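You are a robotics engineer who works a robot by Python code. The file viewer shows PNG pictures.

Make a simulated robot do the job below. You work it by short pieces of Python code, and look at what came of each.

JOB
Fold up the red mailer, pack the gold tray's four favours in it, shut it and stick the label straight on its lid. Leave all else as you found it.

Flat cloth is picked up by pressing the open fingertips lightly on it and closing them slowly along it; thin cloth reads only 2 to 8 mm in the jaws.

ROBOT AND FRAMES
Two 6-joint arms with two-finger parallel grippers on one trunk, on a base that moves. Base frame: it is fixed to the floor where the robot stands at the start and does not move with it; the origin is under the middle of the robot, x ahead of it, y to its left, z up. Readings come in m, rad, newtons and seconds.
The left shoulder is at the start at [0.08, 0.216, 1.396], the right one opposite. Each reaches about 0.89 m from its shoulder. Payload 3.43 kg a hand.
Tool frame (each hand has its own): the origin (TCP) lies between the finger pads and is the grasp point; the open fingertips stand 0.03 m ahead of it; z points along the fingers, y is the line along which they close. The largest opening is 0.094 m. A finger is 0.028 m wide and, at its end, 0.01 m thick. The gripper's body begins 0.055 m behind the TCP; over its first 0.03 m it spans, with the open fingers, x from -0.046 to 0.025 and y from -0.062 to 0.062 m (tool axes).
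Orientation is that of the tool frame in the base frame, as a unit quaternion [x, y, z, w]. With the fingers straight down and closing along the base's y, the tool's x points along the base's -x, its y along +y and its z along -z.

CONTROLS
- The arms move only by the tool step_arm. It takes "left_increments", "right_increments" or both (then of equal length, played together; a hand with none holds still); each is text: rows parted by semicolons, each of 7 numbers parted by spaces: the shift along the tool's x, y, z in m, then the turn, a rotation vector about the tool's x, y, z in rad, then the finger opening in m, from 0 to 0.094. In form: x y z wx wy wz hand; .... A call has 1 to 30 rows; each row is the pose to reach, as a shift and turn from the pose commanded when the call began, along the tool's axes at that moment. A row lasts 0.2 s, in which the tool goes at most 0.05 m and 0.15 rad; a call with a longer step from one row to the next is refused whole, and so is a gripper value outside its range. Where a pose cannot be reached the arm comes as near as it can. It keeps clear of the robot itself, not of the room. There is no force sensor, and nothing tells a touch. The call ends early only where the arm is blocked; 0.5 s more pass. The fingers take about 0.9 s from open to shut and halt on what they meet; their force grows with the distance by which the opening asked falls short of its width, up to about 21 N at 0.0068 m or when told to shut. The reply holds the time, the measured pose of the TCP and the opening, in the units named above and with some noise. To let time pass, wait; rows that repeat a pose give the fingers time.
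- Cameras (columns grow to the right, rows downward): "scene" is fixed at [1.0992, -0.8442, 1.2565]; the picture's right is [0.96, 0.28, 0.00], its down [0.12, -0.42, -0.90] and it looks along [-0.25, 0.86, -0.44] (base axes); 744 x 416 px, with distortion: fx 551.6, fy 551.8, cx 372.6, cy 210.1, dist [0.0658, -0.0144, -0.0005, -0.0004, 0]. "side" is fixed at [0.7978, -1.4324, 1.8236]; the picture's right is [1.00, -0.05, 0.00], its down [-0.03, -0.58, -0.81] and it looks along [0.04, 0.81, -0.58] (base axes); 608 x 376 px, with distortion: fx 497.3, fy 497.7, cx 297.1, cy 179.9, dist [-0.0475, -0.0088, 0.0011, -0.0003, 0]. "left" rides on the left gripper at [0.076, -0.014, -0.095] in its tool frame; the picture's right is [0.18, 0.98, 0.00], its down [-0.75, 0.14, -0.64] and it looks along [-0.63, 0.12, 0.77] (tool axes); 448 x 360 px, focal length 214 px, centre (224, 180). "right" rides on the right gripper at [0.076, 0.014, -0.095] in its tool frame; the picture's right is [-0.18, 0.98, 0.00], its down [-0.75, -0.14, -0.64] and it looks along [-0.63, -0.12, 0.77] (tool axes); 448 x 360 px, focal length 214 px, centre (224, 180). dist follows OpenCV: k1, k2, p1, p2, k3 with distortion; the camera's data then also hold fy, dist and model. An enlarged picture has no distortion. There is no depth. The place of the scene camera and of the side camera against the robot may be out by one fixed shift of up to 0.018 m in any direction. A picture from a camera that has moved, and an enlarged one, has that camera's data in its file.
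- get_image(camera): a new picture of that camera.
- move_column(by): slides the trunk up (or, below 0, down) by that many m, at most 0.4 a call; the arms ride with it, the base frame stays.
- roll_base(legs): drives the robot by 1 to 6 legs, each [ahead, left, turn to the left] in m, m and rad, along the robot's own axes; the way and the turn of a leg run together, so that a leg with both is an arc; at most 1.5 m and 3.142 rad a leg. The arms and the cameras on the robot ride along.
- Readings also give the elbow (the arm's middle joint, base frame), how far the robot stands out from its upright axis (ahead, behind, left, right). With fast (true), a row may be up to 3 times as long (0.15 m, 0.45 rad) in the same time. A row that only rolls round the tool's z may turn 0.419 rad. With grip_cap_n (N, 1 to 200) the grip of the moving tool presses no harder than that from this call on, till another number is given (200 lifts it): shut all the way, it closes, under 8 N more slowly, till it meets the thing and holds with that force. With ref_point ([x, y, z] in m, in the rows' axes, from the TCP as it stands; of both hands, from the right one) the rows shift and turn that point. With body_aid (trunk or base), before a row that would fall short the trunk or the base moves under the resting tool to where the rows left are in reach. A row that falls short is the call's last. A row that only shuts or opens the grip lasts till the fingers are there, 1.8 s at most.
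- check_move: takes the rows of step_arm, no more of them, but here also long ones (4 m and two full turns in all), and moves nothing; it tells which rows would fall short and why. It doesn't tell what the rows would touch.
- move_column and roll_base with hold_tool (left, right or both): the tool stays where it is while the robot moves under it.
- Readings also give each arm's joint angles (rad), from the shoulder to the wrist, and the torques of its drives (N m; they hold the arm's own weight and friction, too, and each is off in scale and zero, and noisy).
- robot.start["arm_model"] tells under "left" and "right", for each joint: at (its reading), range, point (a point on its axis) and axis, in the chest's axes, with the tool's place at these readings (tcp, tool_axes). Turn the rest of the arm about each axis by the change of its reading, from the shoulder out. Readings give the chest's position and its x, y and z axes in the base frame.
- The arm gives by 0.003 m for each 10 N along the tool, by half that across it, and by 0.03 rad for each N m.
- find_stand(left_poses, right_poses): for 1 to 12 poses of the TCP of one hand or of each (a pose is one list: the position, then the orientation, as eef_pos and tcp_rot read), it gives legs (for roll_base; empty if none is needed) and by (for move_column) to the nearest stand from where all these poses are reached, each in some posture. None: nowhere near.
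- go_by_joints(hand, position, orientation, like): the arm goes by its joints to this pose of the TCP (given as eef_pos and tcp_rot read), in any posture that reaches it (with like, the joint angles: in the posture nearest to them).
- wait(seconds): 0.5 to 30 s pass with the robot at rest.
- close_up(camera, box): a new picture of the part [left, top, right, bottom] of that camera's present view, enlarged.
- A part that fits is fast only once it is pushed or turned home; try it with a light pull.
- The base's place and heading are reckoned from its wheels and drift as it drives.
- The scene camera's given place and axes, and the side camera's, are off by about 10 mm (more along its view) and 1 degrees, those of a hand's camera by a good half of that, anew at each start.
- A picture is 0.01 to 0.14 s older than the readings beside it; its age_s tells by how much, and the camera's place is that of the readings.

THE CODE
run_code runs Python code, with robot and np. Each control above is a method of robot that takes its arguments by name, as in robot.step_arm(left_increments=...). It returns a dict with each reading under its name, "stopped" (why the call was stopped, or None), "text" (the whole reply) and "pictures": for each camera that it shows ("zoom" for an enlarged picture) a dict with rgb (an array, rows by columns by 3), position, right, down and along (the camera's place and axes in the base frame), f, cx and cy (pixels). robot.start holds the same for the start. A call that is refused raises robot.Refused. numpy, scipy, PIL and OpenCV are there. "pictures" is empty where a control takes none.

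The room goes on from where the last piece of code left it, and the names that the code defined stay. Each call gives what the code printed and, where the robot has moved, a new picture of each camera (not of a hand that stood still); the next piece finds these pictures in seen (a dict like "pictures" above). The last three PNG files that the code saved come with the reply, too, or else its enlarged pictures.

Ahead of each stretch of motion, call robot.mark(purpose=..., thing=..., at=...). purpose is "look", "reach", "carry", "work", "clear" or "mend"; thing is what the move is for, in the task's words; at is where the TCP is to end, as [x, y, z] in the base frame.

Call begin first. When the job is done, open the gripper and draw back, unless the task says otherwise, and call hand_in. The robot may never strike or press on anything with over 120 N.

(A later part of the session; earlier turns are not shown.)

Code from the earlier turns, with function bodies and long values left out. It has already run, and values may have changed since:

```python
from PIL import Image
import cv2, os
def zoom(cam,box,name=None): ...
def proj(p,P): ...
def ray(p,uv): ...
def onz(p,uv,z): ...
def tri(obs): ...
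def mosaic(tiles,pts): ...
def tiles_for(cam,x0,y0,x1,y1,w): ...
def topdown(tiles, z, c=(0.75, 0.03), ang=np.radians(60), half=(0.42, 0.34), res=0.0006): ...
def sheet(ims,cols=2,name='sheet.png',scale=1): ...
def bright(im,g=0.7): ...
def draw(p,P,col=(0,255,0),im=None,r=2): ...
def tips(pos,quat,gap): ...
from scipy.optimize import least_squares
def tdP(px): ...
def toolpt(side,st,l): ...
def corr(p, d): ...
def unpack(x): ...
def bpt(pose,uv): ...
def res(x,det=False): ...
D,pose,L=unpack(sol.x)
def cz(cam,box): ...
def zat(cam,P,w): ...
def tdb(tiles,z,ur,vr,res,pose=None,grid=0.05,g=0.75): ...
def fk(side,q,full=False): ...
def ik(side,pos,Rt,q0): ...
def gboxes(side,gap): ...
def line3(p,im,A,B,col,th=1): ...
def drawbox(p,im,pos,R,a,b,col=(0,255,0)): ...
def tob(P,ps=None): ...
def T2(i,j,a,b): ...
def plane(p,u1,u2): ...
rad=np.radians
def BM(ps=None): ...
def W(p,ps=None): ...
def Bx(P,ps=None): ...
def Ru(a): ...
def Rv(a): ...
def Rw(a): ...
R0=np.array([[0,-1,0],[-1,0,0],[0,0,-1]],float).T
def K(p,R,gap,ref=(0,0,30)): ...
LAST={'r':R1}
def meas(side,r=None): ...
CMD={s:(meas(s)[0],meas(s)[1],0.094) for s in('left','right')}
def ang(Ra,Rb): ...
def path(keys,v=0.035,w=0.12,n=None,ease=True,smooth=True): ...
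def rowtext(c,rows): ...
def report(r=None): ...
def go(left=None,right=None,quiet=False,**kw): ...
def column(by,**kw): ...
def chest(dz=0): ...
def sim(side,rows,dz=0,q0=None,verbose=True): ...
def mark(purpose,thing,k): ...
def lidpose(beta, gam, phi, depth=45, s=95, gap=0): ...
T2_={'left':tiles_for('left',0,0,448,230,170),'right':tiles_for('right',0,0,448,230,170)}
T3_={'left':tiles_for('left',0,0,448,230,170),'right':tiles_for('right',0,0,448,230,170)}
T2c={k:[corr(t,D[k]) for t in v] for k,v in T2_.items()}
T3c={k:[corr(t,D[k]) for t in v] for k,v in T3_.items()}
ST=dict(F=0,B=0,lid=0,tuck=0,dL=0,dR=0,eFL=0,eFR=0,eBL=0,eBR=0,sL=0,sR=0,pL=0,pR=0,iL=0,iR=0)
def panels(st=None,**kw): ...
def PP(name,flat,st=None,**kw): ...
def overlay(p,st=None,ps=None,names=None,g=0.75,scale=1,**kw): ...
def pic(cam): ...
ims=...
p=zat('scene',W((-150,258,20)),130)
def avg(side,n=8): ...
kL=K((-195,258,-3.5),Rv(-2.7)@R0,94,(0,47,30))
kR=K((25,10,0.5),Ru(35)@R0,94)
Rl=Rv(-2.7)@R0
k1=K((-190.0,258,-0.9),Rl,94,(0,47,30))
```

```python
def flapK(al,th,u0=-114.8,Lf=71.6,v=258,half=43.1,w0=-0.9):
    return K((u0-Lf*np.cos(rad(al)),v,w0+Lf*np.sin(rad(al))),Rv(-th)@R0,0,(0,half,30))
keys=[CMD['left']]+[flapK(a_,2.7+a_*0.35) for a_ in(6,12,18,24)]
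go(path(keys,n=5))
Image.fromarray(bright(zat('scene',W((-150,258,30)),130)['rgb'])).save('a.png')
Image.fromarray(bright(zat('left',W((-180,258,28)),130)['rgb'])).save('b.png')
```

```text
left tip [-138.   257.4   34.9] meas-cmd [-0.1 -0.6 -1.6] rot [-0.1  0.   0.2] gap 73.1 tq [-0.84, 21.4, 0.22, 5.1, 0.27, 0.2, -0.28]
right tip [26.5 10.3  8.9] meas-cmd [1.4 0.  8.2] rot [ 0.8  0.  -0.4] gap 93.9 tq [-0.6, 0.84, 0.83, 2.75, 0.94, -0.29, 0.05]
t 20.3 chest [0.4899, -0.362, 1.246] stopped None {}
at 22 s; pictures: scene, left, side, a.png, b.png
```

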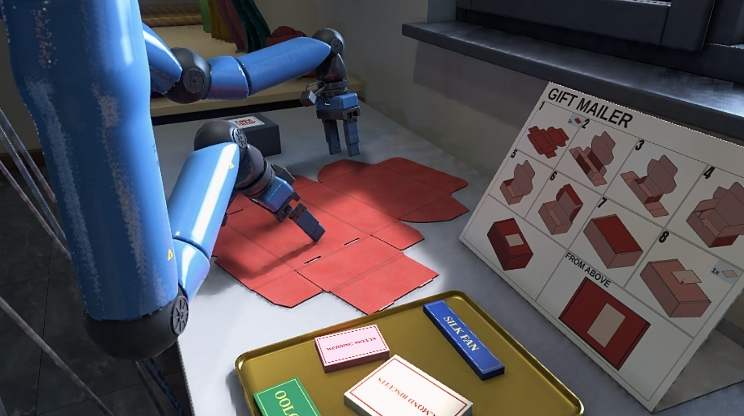

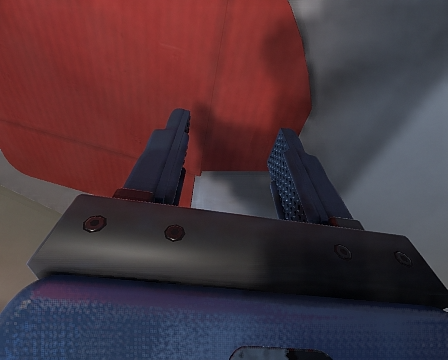

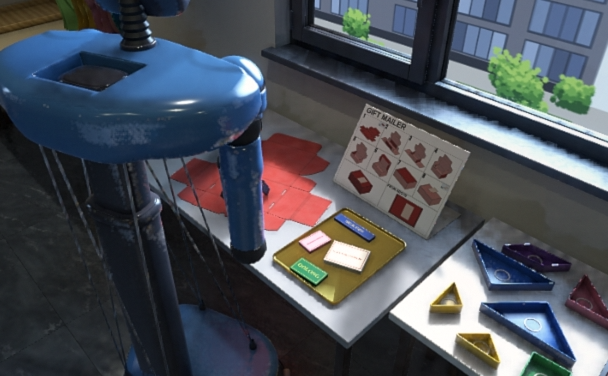

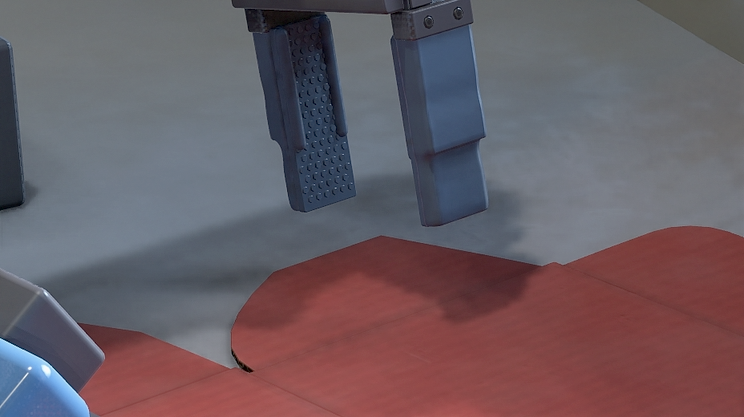

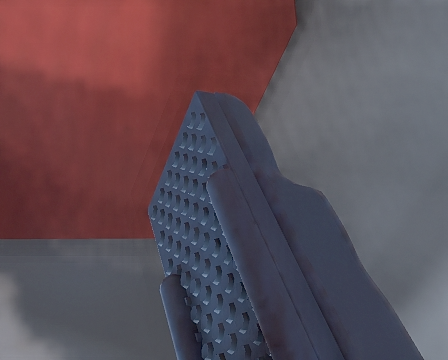

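```python
def edgefit(pics,st=None,free=(),fitpose=True,names=None,iters=(8,5,3),ps=None,show=None,minc=14,skip=None):
    "fit pose (x,y,yaw) and hinge angles to red/non-red outline edges"
    st=dict(ST if st is None else st);ps=(pose if ps is None else ps).copy()
    def red(im):
        f=im.astype(np.float32)+1;return cv2.GaussianBlur(100*(f[...,0]-0.5*(f[...,1]+f[...,2]))/(f.sum(2)/3+25),(0,0),0.8)
    RD=[red(p['rgb']) for p in pics]
    samp=[]
    for n,(R,t,poly) in panels(st).items():
        if names and n not in names: continue
        for i in range(len(poly)):
            A,B=poly[i],poly[(i+1)%len(poly)];Ln=np.linalg.norm(B-A)
            if Ln<9: continue
            for s in np.arange(4,Ln-3,5): samp.append((n,A+(B-A)*s/Ln,(B-A)/Ln))
    def world(x):
        p2=ps.copy();s2=dict(st)
        if fitpose: p2[[0,1,3]]+=x[:3]
        for k,v in zip(free,x[3:]): s2[k]+=v*100
        pn=panels(s2)
        P=np.array([pn[n][0]@a+pn[n][1] for n,a,d in samp]);Dd=np.array([pn[n][0]@d for n,a,d in samp]);N=np.array([pn[n][0][:,2] for n,a,d in samp])
        return W(P,p2),Dd@BM(p2).T,N@BM(p2).T,p2,s2
    x=np.zeros(3+len(free))
    from scipy.ndimage import map_coordinates
    for rng in iters:
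        P,Dd,N,_,_=world(x);M=[]
        for p,rd in zip(pics,RD):
            back=(((p['position']-P)*N).sum(1)<0)[:,None]*N*-0.003
            Q=P+back;zc=(Q-p['position'])@p['along'];uv=proj(p,Q);t=proj(p,Q+Dd*0.002)-uv;t/=np.linalg.norm(t,axis=1,keepdims=True)+1e-9;nn=np.stack([-t[:,1],t[:,0]],1)
            h,w=rd.shape;ok=(zc>0.03)&(uv[:,0]>6)&(uv[:,0]<w-6)&(uv[:,1]>6)&(uv[:,1]<h-6);m=[]
            for i in np.where(ok)[0]:
                L_=max(3,rng*1e-3*p['f']/zc[i]*0.7);o=np.arange(-L_,L_+.1,0.5);q=uv[i]+o[:,None]*nn[i]
                v=map_coordinates(rd,[q[:,1],q[:,0]],order=1,mode='nearest');g=np.abs(v[4:]-v[:-4]);j=g.argmax()
                if g[j]>minc and 0<j<len(g)-1: m.append((i,q[j+2],nn[i],zc[i]/p['f']*1000,back[i]))
            M.append(m)
        def f(x):
            P=world(x)[0];r=[]
            for p,m in zip(pics,M):
                if m:
                    uv=proj(p,P[[k[0] for k in m]]+np.array([k[4] for k in m]));r+=list(((uv-np.array([k[1] for k in m]))*np.array([k[2] for k in m])).sum(1)*np.array([k[3] for k in m]))
            return np.r_[r,x[:3]*5,x[3:]*0.5]
        s=least_squares(f,x,loss='cauchy',f_scale=0.5,x_scale=0.01,diff_step=None);x=s.x
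    _,_,_,p2,s2=world(x)
    print('n',[len(m) for m in M],'med',np.median(np.abs(s.fun)).round(2),'shift',(BM().T@(p2[:3]-pose[:3])*1000).round(1),'yaw %.2f'%np.degrees(p2[3]-pose[3]),{k:round(s2[k],1) for k in free})
    return p2,s2
pose[2]=0.7627
ps_=[zat('scene',W((60,60,0)),330),zat('scene',W((-150,258,10)),130),zat('side',W((130,100,0)),150),pic('left')]
p2,s2=edgefit(ps_,free=('dL','dR'))
sheet([overlay(p,s2,p2) for p in ps_])
```

```text
n [393, 76, 227, 48] med 0.43 shift [ 1.7 -0.9  0. ] yaw -0.57 {'dL': np.float64(0.5), 'dR': np.float64(0.1)}
at 24 s; pictures: sheet.png
```

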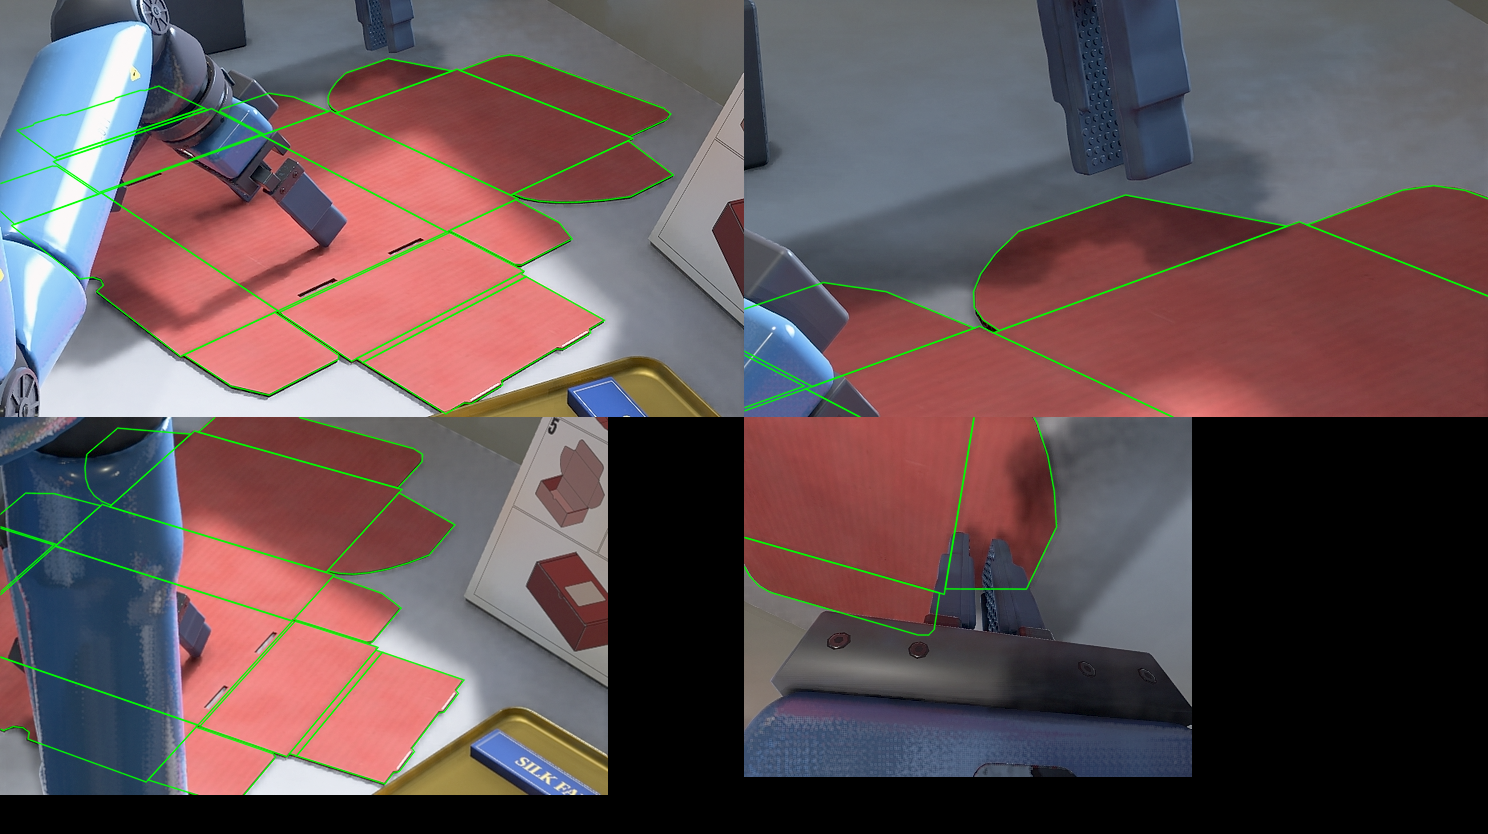

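```python
pose=p2.copy()   # w=0 is the top of the board, table at about -2.8
Rl=Rv(-2.3)@R0
kL=[CMD['left'],K((-192,258,20),Rv(-5)@R0,94,(0,47,30)),K((-195,258,8),Rl,94,(0,47,30)),K((-193,258,-2.6),Rl,94,(0,47,30))]
kR=[CMD['right'],K((26,20,25),Ru(35)@R0,94),K((35,130,35),Ru(35)@R0,94),K((40,240,25),Ru(35)@R0,94),K((40,250,0.5),Ru(35)@R0,94)]
pr=path(kR,n=11);pl=path(kL,n=11)
sim('left',pl);sim('right',pr)
mark('mend','red mailer',kL[-1])
go(pl,pr,grip_cap_n=200)
Image.fromarray(bright(zat('left',W((-188,258,0)),90)['rgb'])).save('b.png')
```

```text
left 11 rows maxerr 0.0000 minmargin 0.30 maxdq 0.05 lowest elbow [-203.  -62.  257.] q end [-0.14  0.82  0.    0.78  0.04 -1.59  0.1 ]
right 11 rows maxerr 0.0000 minmargin 0.42 maxdq 0.11 lowest elbow [ 212. -327.  119.] q end [-0.33  0.35  0.    1.45 -0.22 -1.23  0.38]
left tip [-144.7  256.6   -0.5] meas-cmd [ 1.6 -1.6  0.2] rot [ 0.4  0.4 -0.2] gap 93.4 tq [-1.89, 19.46, 0.29, 4.67, 0.08, 0.13, -0.21]
right tip [ 39.3 250.1   9.5] meas-cmd [-0.6 -0.1  8.8] rot [0.5 0.  0.2] gap 94.0 tq [-0.43, 12.29, 0.87, 3.34, 0.27, -0.04, 0.1]
t 27.2 chest [0.4885, -0.3647, 1.2466] stopped None {}
at 27 s; pictures: scene, right, left, side, b.png
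```

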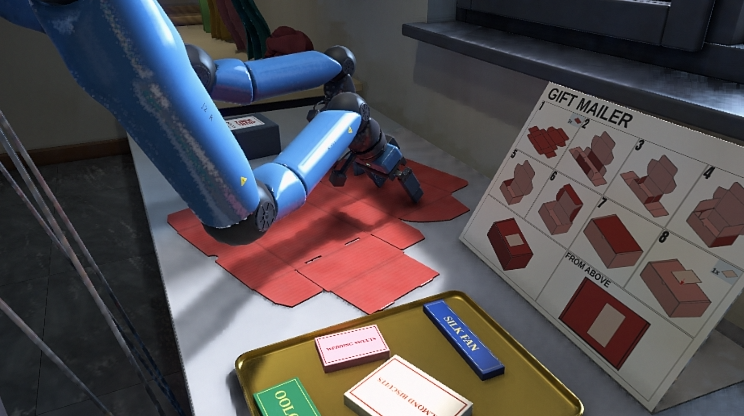

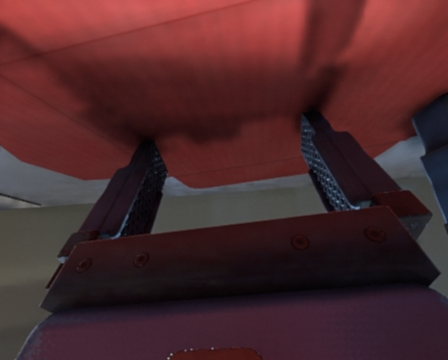

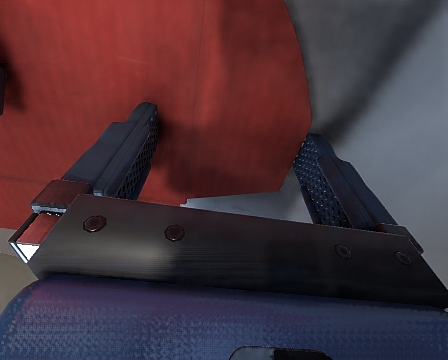

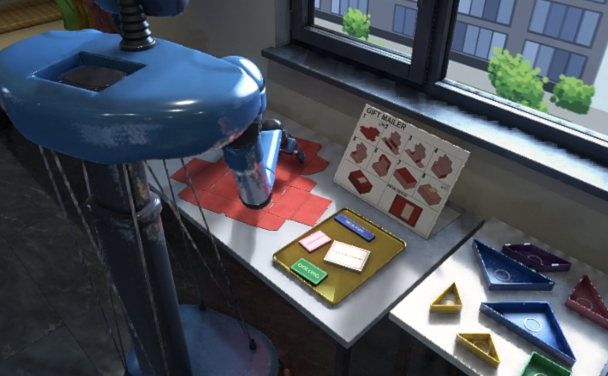

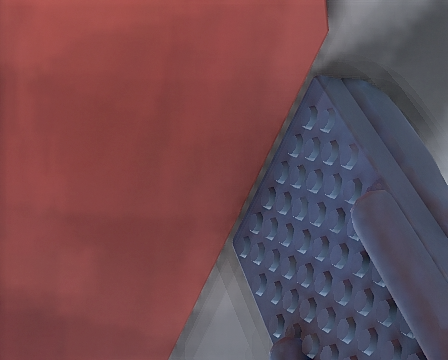

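```python
def flapK(al,th,Lf=68.0,v=258):
    return K((-118.2-Lf*np.cos(rad(al)),v,-2.6+Lf*np.sin(rad(al))),Rv(-th)@R0,94,(0,47,30))
rows=[flapK(0,2.3),flapK(0,2.3)]+[flapK(a_,2.3+a_*0.2) for a_ in(8,20,34,48)]
mark('work','red mailer',rows[-1])
go(rows)
Image.fromarray(bright(zat('left',W((-165,258,45)),200)['rgb'])).save('b.png')
Image.fromarray(bright(zat('right',W((-150,258,30)),200)['rgb'])).save('a.png')
```

```text
left tip [-120.9  256.8   60.7] meas-cmd [-2.4 -1.3  3.2] rot [0.3 1.4 0.1] gap 93.4 tq [-5.72, 16.43, -0.21, 2.61, 2.05, -0.46, -0.1]
right tip [ 39.7 250.2   9.5] meas-cmd [-0.3  0.   8.8] rot [0.5 0.  0.3] gap 93.9 tq [-1.36, 13.18, 0.92, 3.42, 0.72, 0.07, 0.17]
t 28.8 chest [0.4883, -0.363, 1.2447] stopped None {}
at 29 s; pictures: scene, left, side, b.png, a.png
```

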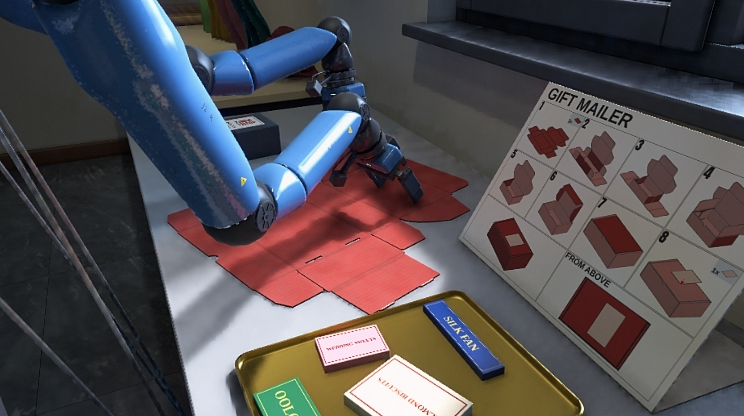

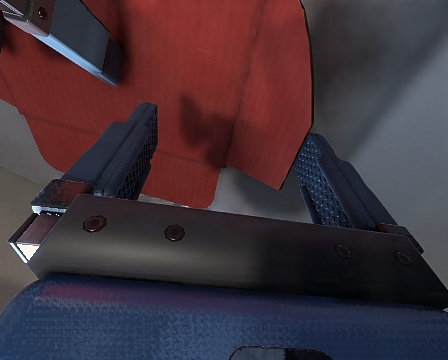

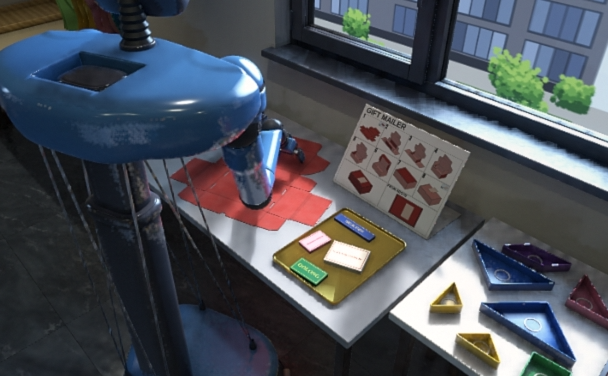

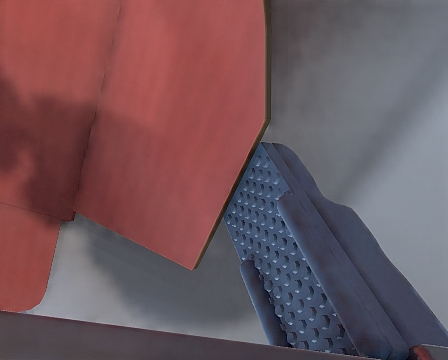

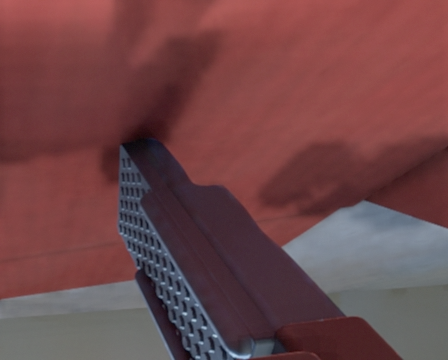

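```python
keys=[flapK(60,14,69),flapK(70,16,70.5),flapK(68,20,76),flapK(55,26,79),flapK(40,33,80),flapK(27,40,80),flapK(17,46,80),flapK(12,50,80)]
sim('left',keys)
go(keys)
ps_=[pic('left'),zat('left',W((-165,258,35)),200)]
sheet([bright(p['rgb']) for p in ps_])
```

```text
left 8 rows maxerr 0.0000 minmargin 0.22 maxdq 0.19 lowest elbow [-221.  -60.  260.] q end [ 0.17  0.95  0.    0.42  0.85 -1.6  -0.29]
left tip [-163.9  253.4   49. ] meas-cmd [ 2.4 -4.6 -0.9] rot [-0.2  0.2  0.1] gap 93.4 tq [-1.37, 21.51, 0.32, 5.2, 0.84, -0.13, -0.21]
right tip [ 39.8 250.3   9.5] meas-cmd [-0.2  0.1  8.8] rot [0.5 0.  0.3] gap 93.9 tq [-0.69, 13.13, 0.88, 3.4, 0.61, 0.13, 0.18]
t 31.4 chest [0.4906, -0.3632, 1.2449] stopped None {}
at 31 s; pictures: scene, left, side, sheet.png
```

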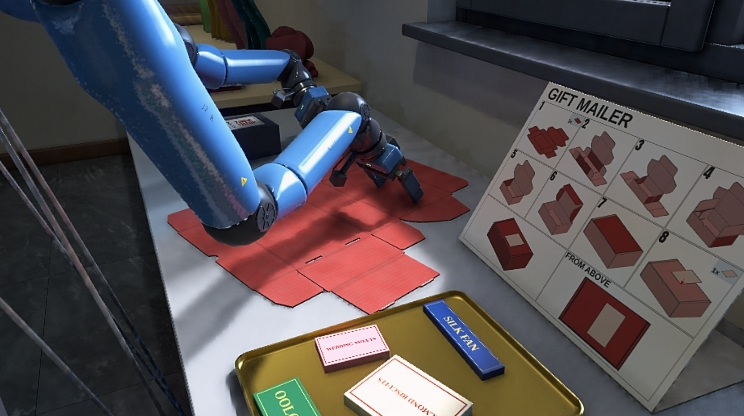

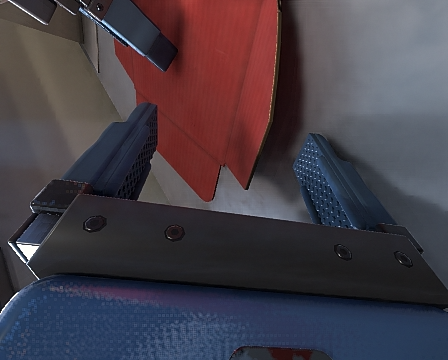

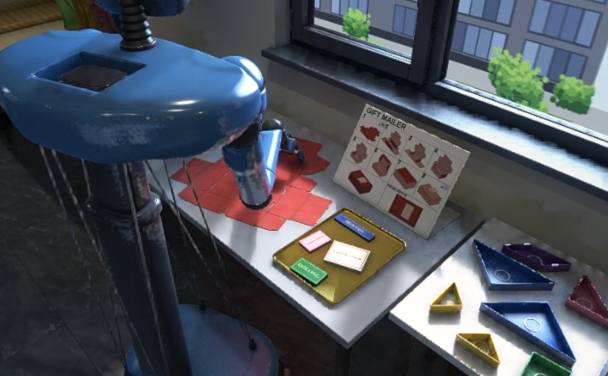

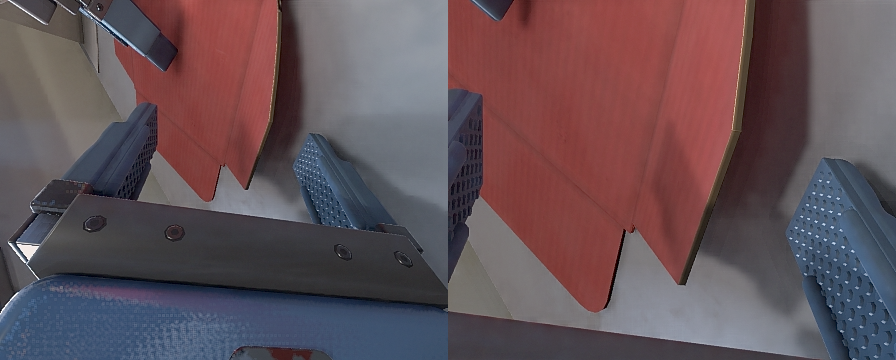

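```python
print(LAST['r']['text'])
ps_+= [zat('scene',W((60,60,0)),330)]
ST['dL']=30
p2,s2=edgefit(ps_,free=('dL',))
sheet([overlay(p,s2,p2) for p in ps_],3)
```

```text
time_s: 31.4
left_eef_pos: [0.6682, 0.3118, 0.8311]
left_tcp_rot: [-0.452, 0.786, -0.366, 0.208]
left_finger_gap: 0.0934
left_joint angles: [0.168, 0.901, 0.0, 0.511, 0.846, -1.625, -0.25]
left_joint torques: [-1.37, 21.51, 0.32, 5.2, 0.84, -0.13, -0.21]
left_elbow: [0.4346, 0.1024, 1.0501]
right_eef_pos: [0.8532, 0.1792, 0.7966]
right_tcp_rot: [-0.475, 0.826, 0.152, 0.264]
right_finger_gap: 0.0939
right_joint angles: [-0.332, 0.353, 0.0, 1.471, -0.22, -1.248, 0.375]
right_joint torques: [-0.69, 13.13, 0.88, 3.4, 0.61, 0.13, 0.18]
right_elbow: [0.7402, -0.235, 0.9188]
left joints allow a turn about the tool's z of: [2.618, -3.142]
trunk travel left (down, up): [-0.577, 0.263]
robot x, y, heading: [0.4916, -0.3632, 1.079]
stands out: [0.732, 0.383, 0.376, 0.328]
chest position: [0.4906, -0.3632, 1.2449]
chest axes: [[0.4723, 0.8814, 0.0013], [-0.8815, 0.4723, 0.0001], [-0.0005, -0.0012, 1.0]]
n [103, 61, 338] med 0.42 shift [1.1 1.  0. ] yaw 0.24 {'dL': np.float64(29.7)}
at 31 s; pictures: none, as the robot has not moved
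```

```python
ST['dL']=30
pose=p2.copy();pose_old=pose.copy()
dsh=BM()@np.array([-0.015,-0.05,0])
pose[:3]+=dsh
def lidpose(beta,gam,phi,depth=62,s=97,gap=0):
    h=np.array([0,82.1,-1.5])+Ru(beta)@[0,80.5,0]
    F=Ru(gam)@Rv(phi)
    p=h+Ru(gam)@[-117.2,s,0]+F@[-depth,0,0]
    return K(p,F@Rv(-90)@R0,gap,(0,0,0))
kR=(CMD['right'][0]+dsh,CMD['right'][1],0.094)
kL=lidpose(0,0,36,106,gap=40)
kLm=(CMD['left'][0]+dsh*0.6,CMD['left'][1],0.05)
pl=path([CMD['left'],kLm,kL],n=7);pl=[(p,R,g) for (p,R,_),g in zip(pl,[.06,.04,.03,.03,.03,.03,.03])]
pr=path([CMD['right'],kR],n=7)
sim('left',pl);sim('right',pr)
def low(side,rows):
    m=1e9
    for p,R,g in rows:
        for a,b in gboxes(side,g):
            C=np.array([[x,y,z] for x in(a[0],b[0]) for y in(a[1],b[1]) for z in(a[2],b[2])])@R.T+p
            m=min(m,Bx(C)[:,2].min())
    return round(m,1)
print([low('left',[(p,R,0.094)]) for p,R,g in pl],[low('left',[k]) for k in pl])
kl=[lidpose(0,0,35)]+[lidpose(b,g,f) for b,g,f in((15,15,33),(30,30,27),(50,50,18),(70,70,10),(90,90,5),(110,98,5),(130,105,5),(145,112,5))]
o=sim('left',path(kl));print([low('left',[k]) for k in kl]);print([(x['q'].round(2).tolist(),x['wrist'].round().tolist()) for x in o[::3]])
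o=sim('right',[K((20,-45,0),Ru(35)@R0,94)])
```

```text
left 7 rows maxerr 0.0000 minmargin 0.23 maxdq 0.10 lowest elbow [-279.  -43.  233.] q end [ 0.25  0.71  0.    0.81  0.91 -1.77 -0.21]
right 7 rows maxerr 0.0000 minmargin 0.71 maxdq 0.03 lowest elbow [ 174. -171.  140.] q end [-0.41  0.24  0.    1.61 -0.26 -1.3   0.44]
[np.float64(6.4), np.float64(6.4), np.float64(6.4), np.float64(6.4), np.float64(5.1), np.float64(0.9), np.float64(-2.9)] [np.float64(19.4), np.float64(27.1), np.float64(30.9), np.float64(30.9), np.float64(30.0), np.float64(26.3), np.float64(22.9)]
left 20 rows maxerr 0.0177 minmargin 0.00 maxdq 0.37 lowest elbow [-202. -301.  118.] q end [ 0.56 -0.16  0.    1.86  1.68 -2.01 -1.78]
[np.float64(8.7), np.float64(49.6), np.float64(82.8), np.float64(78.7), np.float64(72.8), np.float64(71.0), np.float64(59.0), np.float64(38.9), np.float64(17.7)]
[([0.2, 0.64, 0.0, 0.88, 0.96, -1.7, -0.23], [-337.0, 249.0, 162.0]), ([0.24, 0.49, 0.0, 1.22, 1.06, -1.71, -0.29], [-345.0, 206.0, 188.0]), ([0.29, 0.37, 0.0, 1.42, 1.25, -1.71, -0.49], [-361.0, 161.0, 192.0]), ([0.35, 0.28, 0.0, 1.53, 1.45, -1.76, -0.77], [-374.0, 124.0, 187.0]), ([0.39, 0.2, 0.0, 1.62, 1.6, -1.86, -1.06], [-381.0, 90.0, 180.0]), ([0.45, 0.08, 0.0, 1.76, 1.69, -1.95, -1.34], [-383.0, 41.0, 173.0]), ([0.54, -0.11, 0.0, 1.86, 1.69, -2.01, -1.67], [-376.0, -34.0, 138.0])]
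right 1 rows maxerr 0.0000 minmargin 0.35 maxdq 0.75 lowest elbow [ 301. -318.  128.] q end [-1.08 -0.33  0.    2.22 -0.54 -1.59  1.02]
at 31 s; pictures: none, as the robot has not moved
```

```python
mark('carry','red mailer',kR)
go(pl,pr)
ps_=[pic('left'),zat('scene',W((60,60,0)),330),zat('side',W((130,100,0)),150)]
p2,s2=edgefit(ps_,free=('dL',))
sheet([overlay(p,s2,p2) for p in ps_],2)
```

```text
left tip [-178.3  259.2   41.8] meas-cmd [ 0.5 -0.4 -1.2] rot [-0.1  0.4  0.1] gap 29.9 tq [-1.26, 18.62, 0.21, 4.91, 0.86, -0.19, -0.21]
right tip [ 41.  253.9   9.5] meas-cmd [1.2 4.7 8.7] rot [0.9 0.  0.4] gap 93.9 tq [-0.49, 7.99, 0.86, 2.67, 0.68, -1.13, 0.15]
t 33.8 chest [0.4902, -0.3617, 1.2464] stopped None {}
n [86, 119, 111] med 0.51 shift [2.7 7.2 0. ] yaw -0.22 {'dL': np.float64(28.6)}
at 34 s; pictures: scene, right, left, side, sheet.png
```

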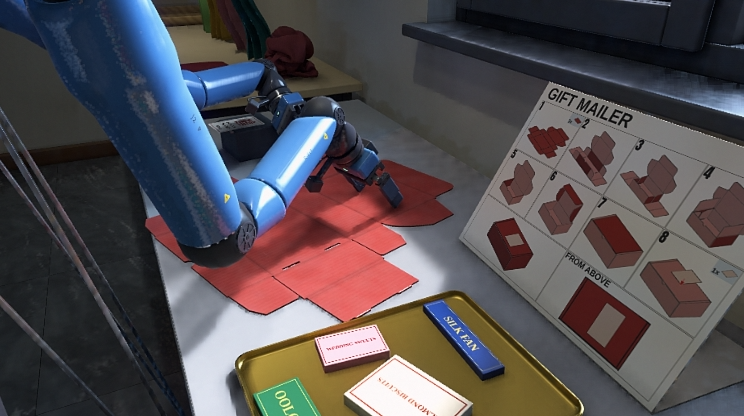

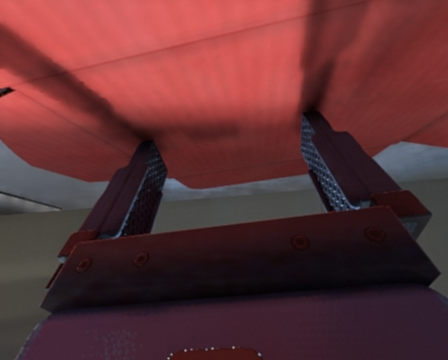

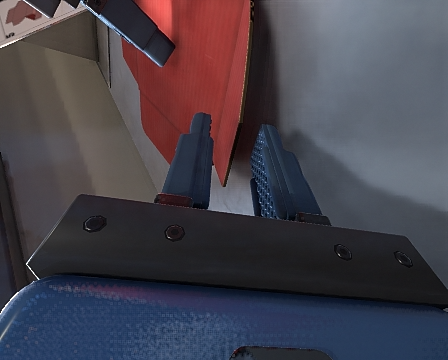

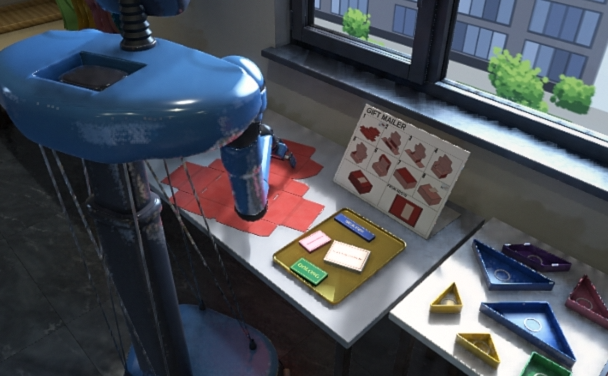

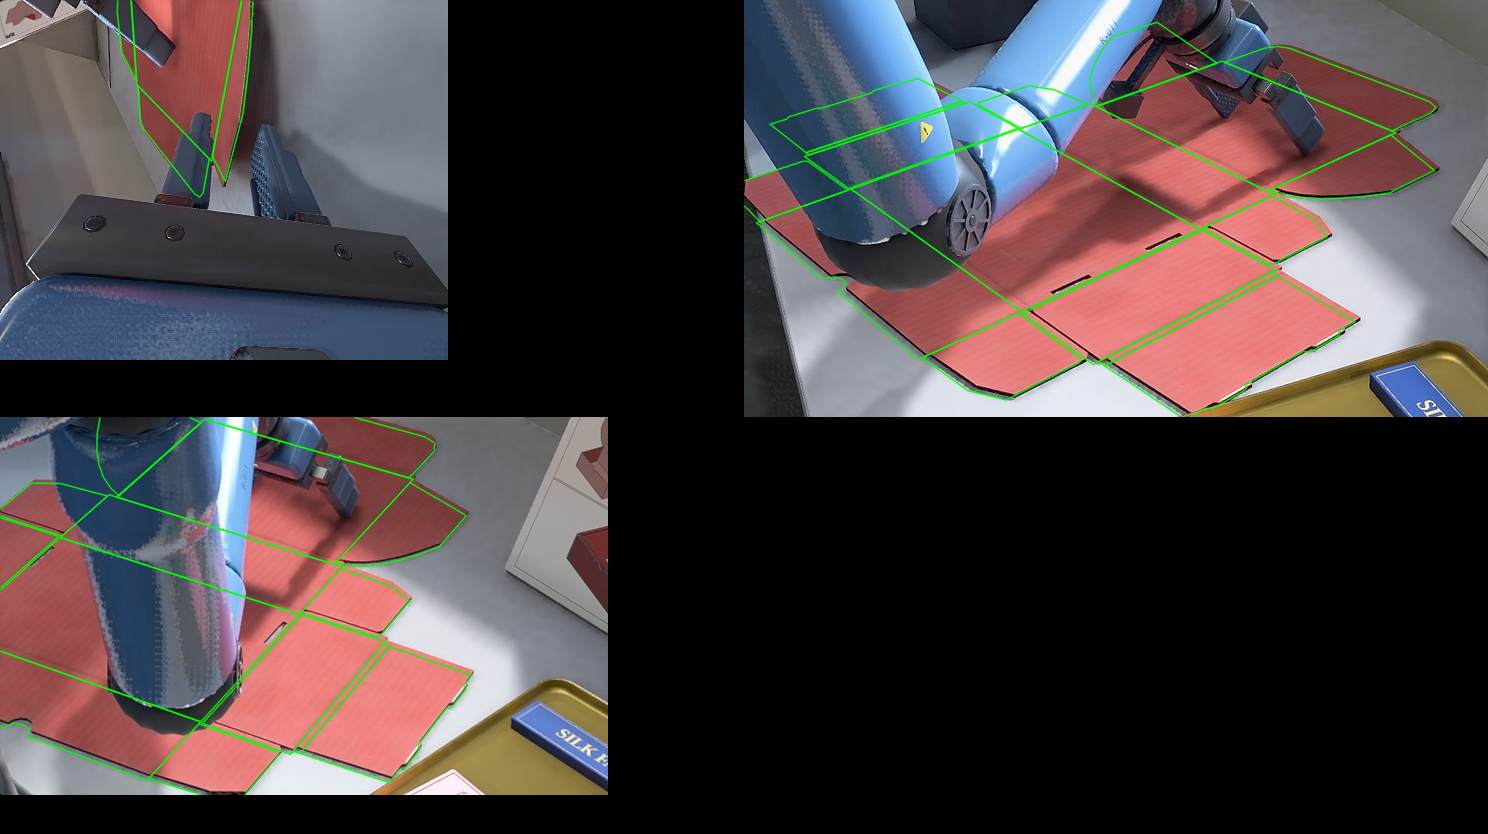

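```python
p2,s2=edgefit(ps_,s2,free=('dL',),ps=p2,iters=(14,10,6,3))
p2,s2=edgefit(ps_,s2,free=('dL',),ps=p2,iters=(5,3))
sheet([overlay(p,s2,p2) for p in ps_],2)
```

```text
n [106, 354, 278] med 0.47 shift [ 2.8 13.2  0. ] yaw -0.19 {'dL': np.float64(29.5)}
n [110, 354, 279] med 0.47 shift [ 2.8 13.2  0. ] yaw -0.19 {'dL': np.float64(29.3)}
at 34 s; pictures: sheet.png
```

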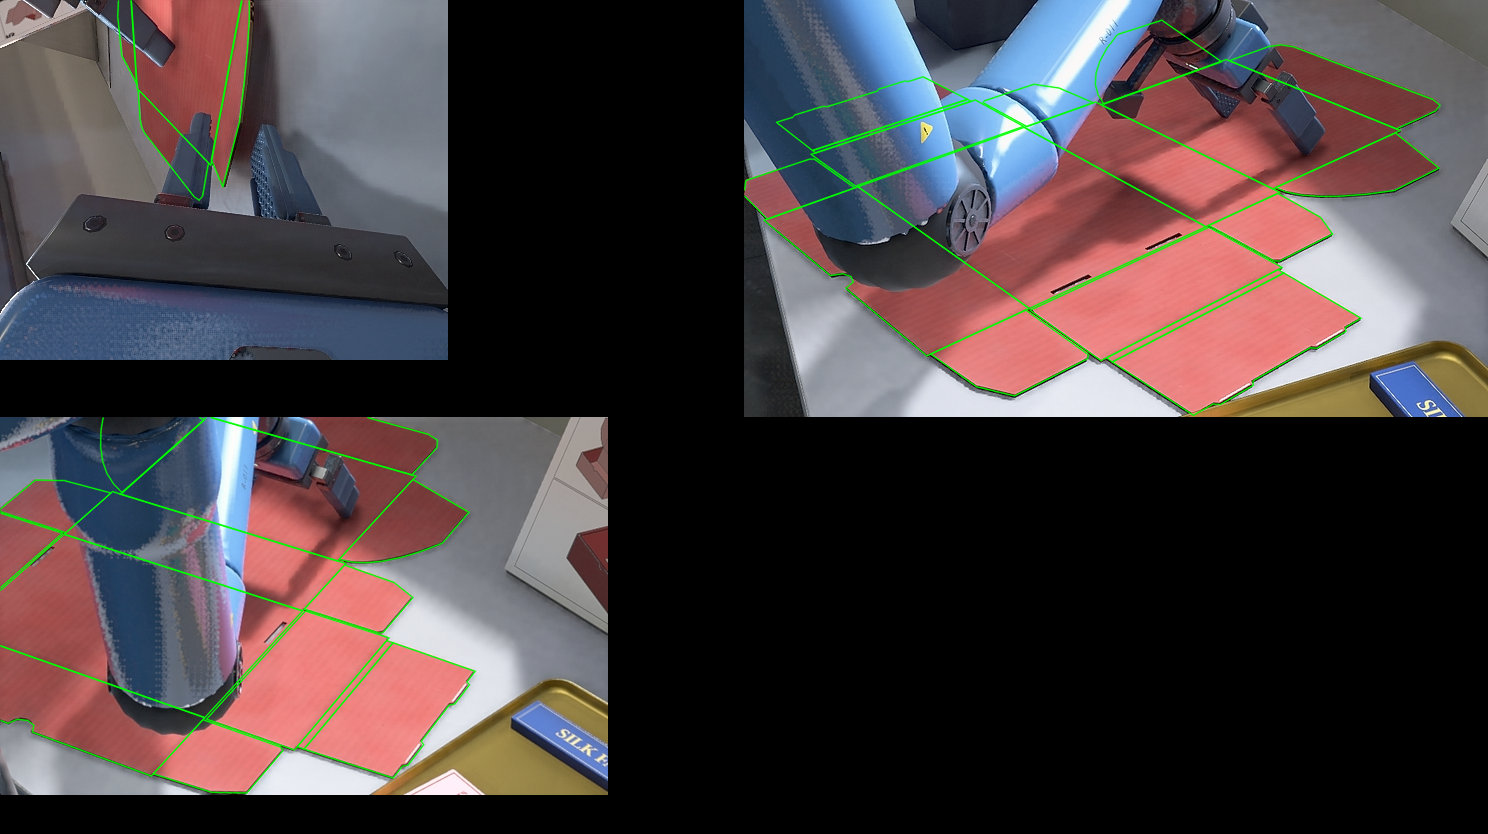

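```python
pose=p2.copy()
def gpoints(side,k,step=0.008):
    p,R,g=k;out=[]
    for a,b in gboxes(side,g):
        ax=[np.linspace(a[i],b[i],max(2,int(np.ceil((b[i]-a[i])/step))+1)) for i in range(3)]
        Gd=np.stack(np.meshgrid(*ax,indexing='ij'),-1).reshape(-1,3)
        on=((np.abs(Gd-a)<1e-9)|(np.abs(Gd-b)<1e-9)).any(1);Gd=Gd[on]
        if b[2]-a[2]>0.12:  # wrist: round it
            rr=np.linalg.norm(Gd[:,:2],axis=1,keepdims=True);Gd[:,:2]*=np.minimum(1,0.042/np.maximum(rr,1e-6))*np.where(rr>0.03,0.042/np.maximum(rr,1e-6)/np.minimum(1,0.042/np.maximum(rr,1e-6)),1)
        out.append(Gd)
    L=np.vstack(out);return Bx(L@R.T+p),L
from matplotlib.path import Path as MP
def pdist(P,st=None,names=None,**kw):
    out={}
    for n,(R,t,poly) in panels(st,**kw).items():
        if names and n not in names: continue
        Q=(P-t)@R;ins=MP(poly[:,:2]).contains_points(Q[:,:2]);d2=np.full(len(Q),1e9)
        for i in range(len(poly)):
            A,B=poly[i,:2],poly[(i+1)%len(poly),:2];s=np.clip((Q[:,:2]-A)@(B-A)/((B-A)@(B-A)),0,1);d2=np.minimum(d2,np.linalg.norm(Q[:,:2]-A-s[:,None]*(B-A),axis=1))
        d2[ins]=0;out[n]=np.hypot(d2,np.maximum(0,np.abs(Q[:,2]+1.5)-1.5)).min()
    return out
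def near(side,k,st=None,lim=15,body=False,**kw):
    P,L=gpoints(side,k)
    if body: P=P[L[:,2]<-0.045]
    return {n:round(float(d)) for n,d in pdist(P,st,**kw).items() if d<lim}
from scipy.spatial import cKDTree
def hands(kl,kr): return round(float(cKDTree(gpoints('left',kl)[0]).query(gpoints('right',kr)[0])[0].min()))
kR=K((15,-48,0.5),Ru(35)@R0,94)
for b,g,f in((130,105,15),(135,105,15),(140,105,15),(140,108,18),(145,110,18)):
    k=lidpose(b,g,f,s=102);o=sim('left',[k],q0=[0.54,-0.11,0,1.86,1.69,-1.9,-1.67],verbose=False)[0]
    print(b,g,f,'err %.4f'%o['e'],o['q'].round(2),'low',low('left',[k]),o['wrist'].round(),o['elbow'].round(),near('right',kR,lim=40,B=b,lid=g-b,dL=f),hands(k,kR))
sim('left',[lidpose(0,0,35,s=102)]);
```

```text
Traceback (most recent call last):
  File "code33", line 13, in <module>
    from matplotlib.path import Path as MP
ModuleNotFoundError: No module named 'matplotlib'
at 34 s; pictures: none, as the robot has not moved
```

```python
def pdist(P,st=None,names=None,**kw):
    out={}
    for n,(R,t,poly) in panels(st,**kw).items():
        if names and n not in names: continue
        Q=(P-t)@R;ins=np.zeros(len(Q),bool);d2=np.full(len(Q),1e9)
        for i in range(len(poly)):
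            A,B=poly[i,:2],poly[(i+1)%len(poly),:2];s=np.clip((Q[:,:2]-A)@(B-A)/((B-A)@(B-A)),0,1);d2=np.minimum(d2,np.linalg.norm(Q[:,:2]-A-s[:,None]*(B-A),axis=1))
            if A[1]!=B[1]: ins^=((A[1]>Q[:,1])!=(B[1]>Q[:,1]))&(Q[:,0]<A[0]+(Q[:,1]-A[1])*(B[0]-A[0])/(B[1]-A[1]))
        d2[ins]=0;out[n]=np.hypot(d2,np.maximum(0,np.abs(Q[:,2]+1.5)-1.5)).min()
    return out
def near(side,k,st=None,lim=15,body=False,**kw):
    P,L=gpoints(side,k)
    if body: P=P[L[:,2]<-0.045]
    return {n:round(float(d)) for n,d in pdist(P,st,**kw).items() if d<lim}
from scipy.spatial import cKDTree
def hands(kl,kr): return round(float(cKDTree(gpoints('left',kl)[0]).query(gpoints('right',kr)[0])[0].min()))
kR=K((15,-48,0.5),Ru(35)@R0,94)
for b,g,f in((130,105,15),(135,105,15),(140,105,15),(140,108,18),(145,110,18)):
    k=lidpose(b,g,f,s=102);o=sim('left',[k],q0=[0.54,-0.11,0,1.86,1.69,-1.9,-1.67],verbose=False)[0]
    print(b,g,f,'err %.4f'%o['e'],o['q'].round(2),'low',low('left',[k]),o['wrist'].round(),o['elbow'].round(),near('right',kR,lim=40,B=b,lid=g-b,dL=f),hands(k,kR))
sim('left',[lidpose(0,0,35,s=102)]);
```

```text
130 105 15 err 0.0000 [ 0.56 -0.16  0.    1.91  1.7  -1.9  -1.61] low 35.7 [-375.  -63.  141.] [-196. -327.  120.] {'base': 0, 'F': 14} 137
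135 105 15 err 0.0000 [ 0.57 -0.17  0.    1.9   1.7  -1.91 -1.63] low 31.0 [-375.  -68.  136.] [-193. -330.  120.] {'base': 0, 'F': 14} 133
140 105 15 err 0.0000 [ 0.58 -0.18  0.    1.9   1.7  -1.92 -1.64] low 25.8 [-375.  -73.  131.] [-190. -333.  121.] {'base': 0, 'F': 14} 128
140 108 18 err 0.0000 [ 0.6  -0.22  0.    1.91  1.71 -1.9  -1.72] low 19.0 [-371.  -90.  122.] [-180. -346.  122.] {'base': 0, 'F': 14} 123
145 110 18 err 0.0000 [ 0.62 -0.24  0.    1.89  1.71 -1.92 -1.78] low 10.4 [-371.  -96.  112.] [-177. -350.  123.] {'base': 0, 'F': 14} 117
left 1 rows maxerr 0.0000 minmargin 0.40 maxdq 0.31 lowest elbow [-270.  -28.  263.] q end [ 0.18  0.82  0.    0.51  0.93 -1.61 -0.32]
at 34 s; pictures: none, as the robot has not moved
```

```python
SL=92
kp=lidpose(0,0,35,s=SL,gap=12)
pl=path([CMD['left'],lidpose(0,0,35,92,SL,20),kp],n=12)
c=CMD['right'];up=(c[0]+BM()@[0.001,0.005,0.016],c[1],0.094)
pr=path([c,up,K((35,200,38),Ru(35)@R0,94),K((18,-30,36),Ru(35)@R0,94),K((15,-48,16),Ru(35)@R0,94),kR],n=12)
sim('left',pl);sim('right',pr);print([low('left',[k]) for k in pl],[low('right',[k]) for k in pr],[near('left',k) for k in pl[::3]])
mark('reach','red mailer',kp)
go(pl,pr,quiet=True)
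go([(kp[0],kp[1],0.0)],grip_cap_n=12)
ps_=[pic('left'),zat('scene',W((60,60,0)),330),zat('side',W((130,100,0)),150)]
p2,s2=edgefit(ps_,free=('dL',),st=dict(ST,dL=35))
```

```text
left 12 rows maxerr 0.0000 minmargin 0.24 maxdq 0.03 lowest elbow [-282.  -55.  235.] q end [ 0.19  0.75  0.    0.65  0.93 -1.65 -0.27]
right 12 rows maxerr 0.0000 minmargin 0.28 maxdq 0.10 lowest elbow [ 230. -300.  120.] q end [-1.05 -0.31  0.    2.21 -0.53 -1.58  0.99]
[np.float64(22.2), np.float64(21.3), np.float64(20.2), np.float64(18.9), np.float64(17.5), np.float64(15.4), np.float64(13.2), np.float64(11.0), np.float64(8.9), np.float64(6.9), np.float64(5.2), np.float64(3.7)] [np.float64(10.2), np.float64(24.9), np.float64(30.0), np.float64(29.9), np.float64(29.9), np.float64(29.7), np.float64(29.4), np.float64(29.1), np.float64(28.6), np.float64(28.0), np.float64(11.6), np.float64(-7.5)] [{'dL': 9}, {'dL': 4}, {'dL': 1}, {'dL': 0}]
left tip [-143.8  254.    15.7] meas-cmd [-0.3 -0.8 -1.2] rot [0.2 0.1 0.1] gap 7.2 tq [-0.91, 18.62, -0.03, 3.97, 0.5, -0.11, -0.32]
right tip [ 16.4 -50.8   8.7] meas-cmd [ 1.4 -3.1  8. ] rot [ 0.6  0.  -0.1] gap 93.9 tq [-0.46, -2.73, 0.87, 1.26, 1.66, -0.37, 0.16]
t 38.5 chest [0.4881, -0.3615, 1.2459] stopped None {}
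n [97, 407, 213] med 0.44 shift [ 0.6 -0.3  0. ] yaw -0.21 {'dL': np.float64(33.4)}
at 39 s; pictures: scene, right, left, side, 231_zoom.png, 232_zoom.png
```

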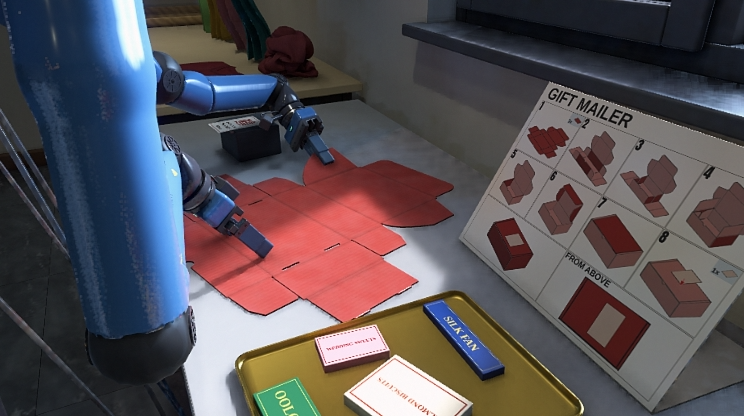

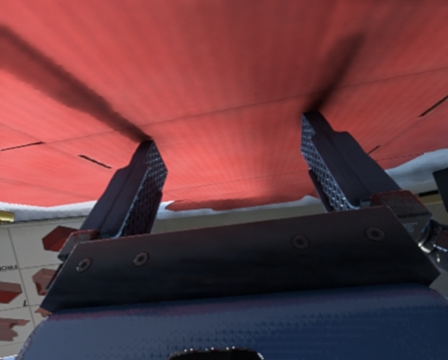

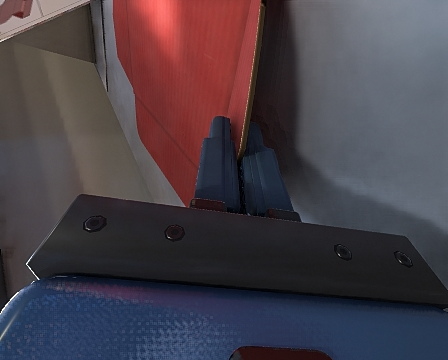

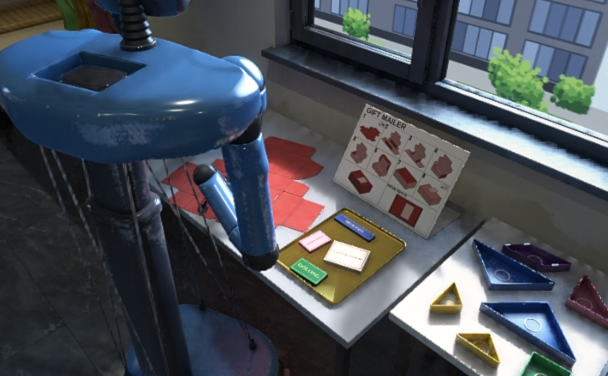

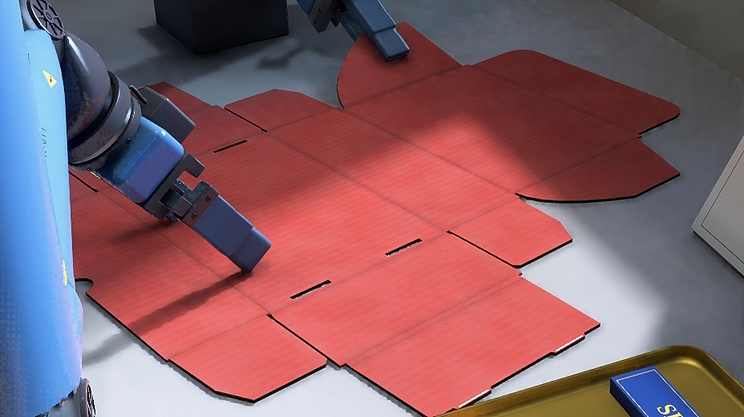

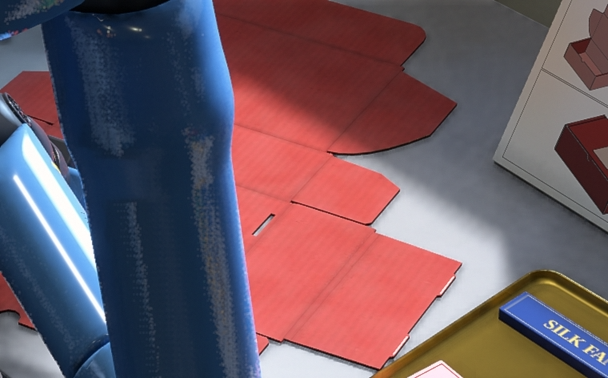

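```python
kl=[CMD['left']]+[lidpose(b,g,f,s=SL) for b,g,f in((8,9,34),(18,20,31),(30,32,26),(45,46,20),(60,60,15),(78,78,12),(95,93,12))]
pl=path(kl,w=0.11);sim('left',pl)
mark('work','red mailer',kl[-1])
go(pl)
ST.update(B=95,lid=-2,dL=12)
ps_=[zat('scene',W((0,40,130)),520),zat('side',W((0,40,130)),250),pic('left'),pic('right')]
sheet([overlay(p) for p in ps_],2)
```

```text
left 18 rows maxerr 0.0000 minmargin 0.18 maxdq 0.13 lowest elbow [-232. -266.  123.] q end [ 0.44  0.04  0.    1.79  1.65 -1.83 -1.35]
left tip [-147.3   63.8  167.4] meas-cmd [ 1.3  0.1 -2.8] rot [0.7 0.2 0.3] gap 7.1 tq [-0.68, 8.22, 0.6, 5.49, 1.41, 0.17, -0.15]
right tip [ 16.  -51.4   8.8] meas-cmd [ 1.2 -3.5  8.1] rot [0.4 0.1 0.4] gap 93.9 tq [0.48, -2.94, 0.92, 1.41, 1.2, -0.18, 0.29]
t 42.8 chest [0.4884, -0.3611, 1.2459] stopped None {}
at 43 s; pictures: scene, left, side, sheet.png
```

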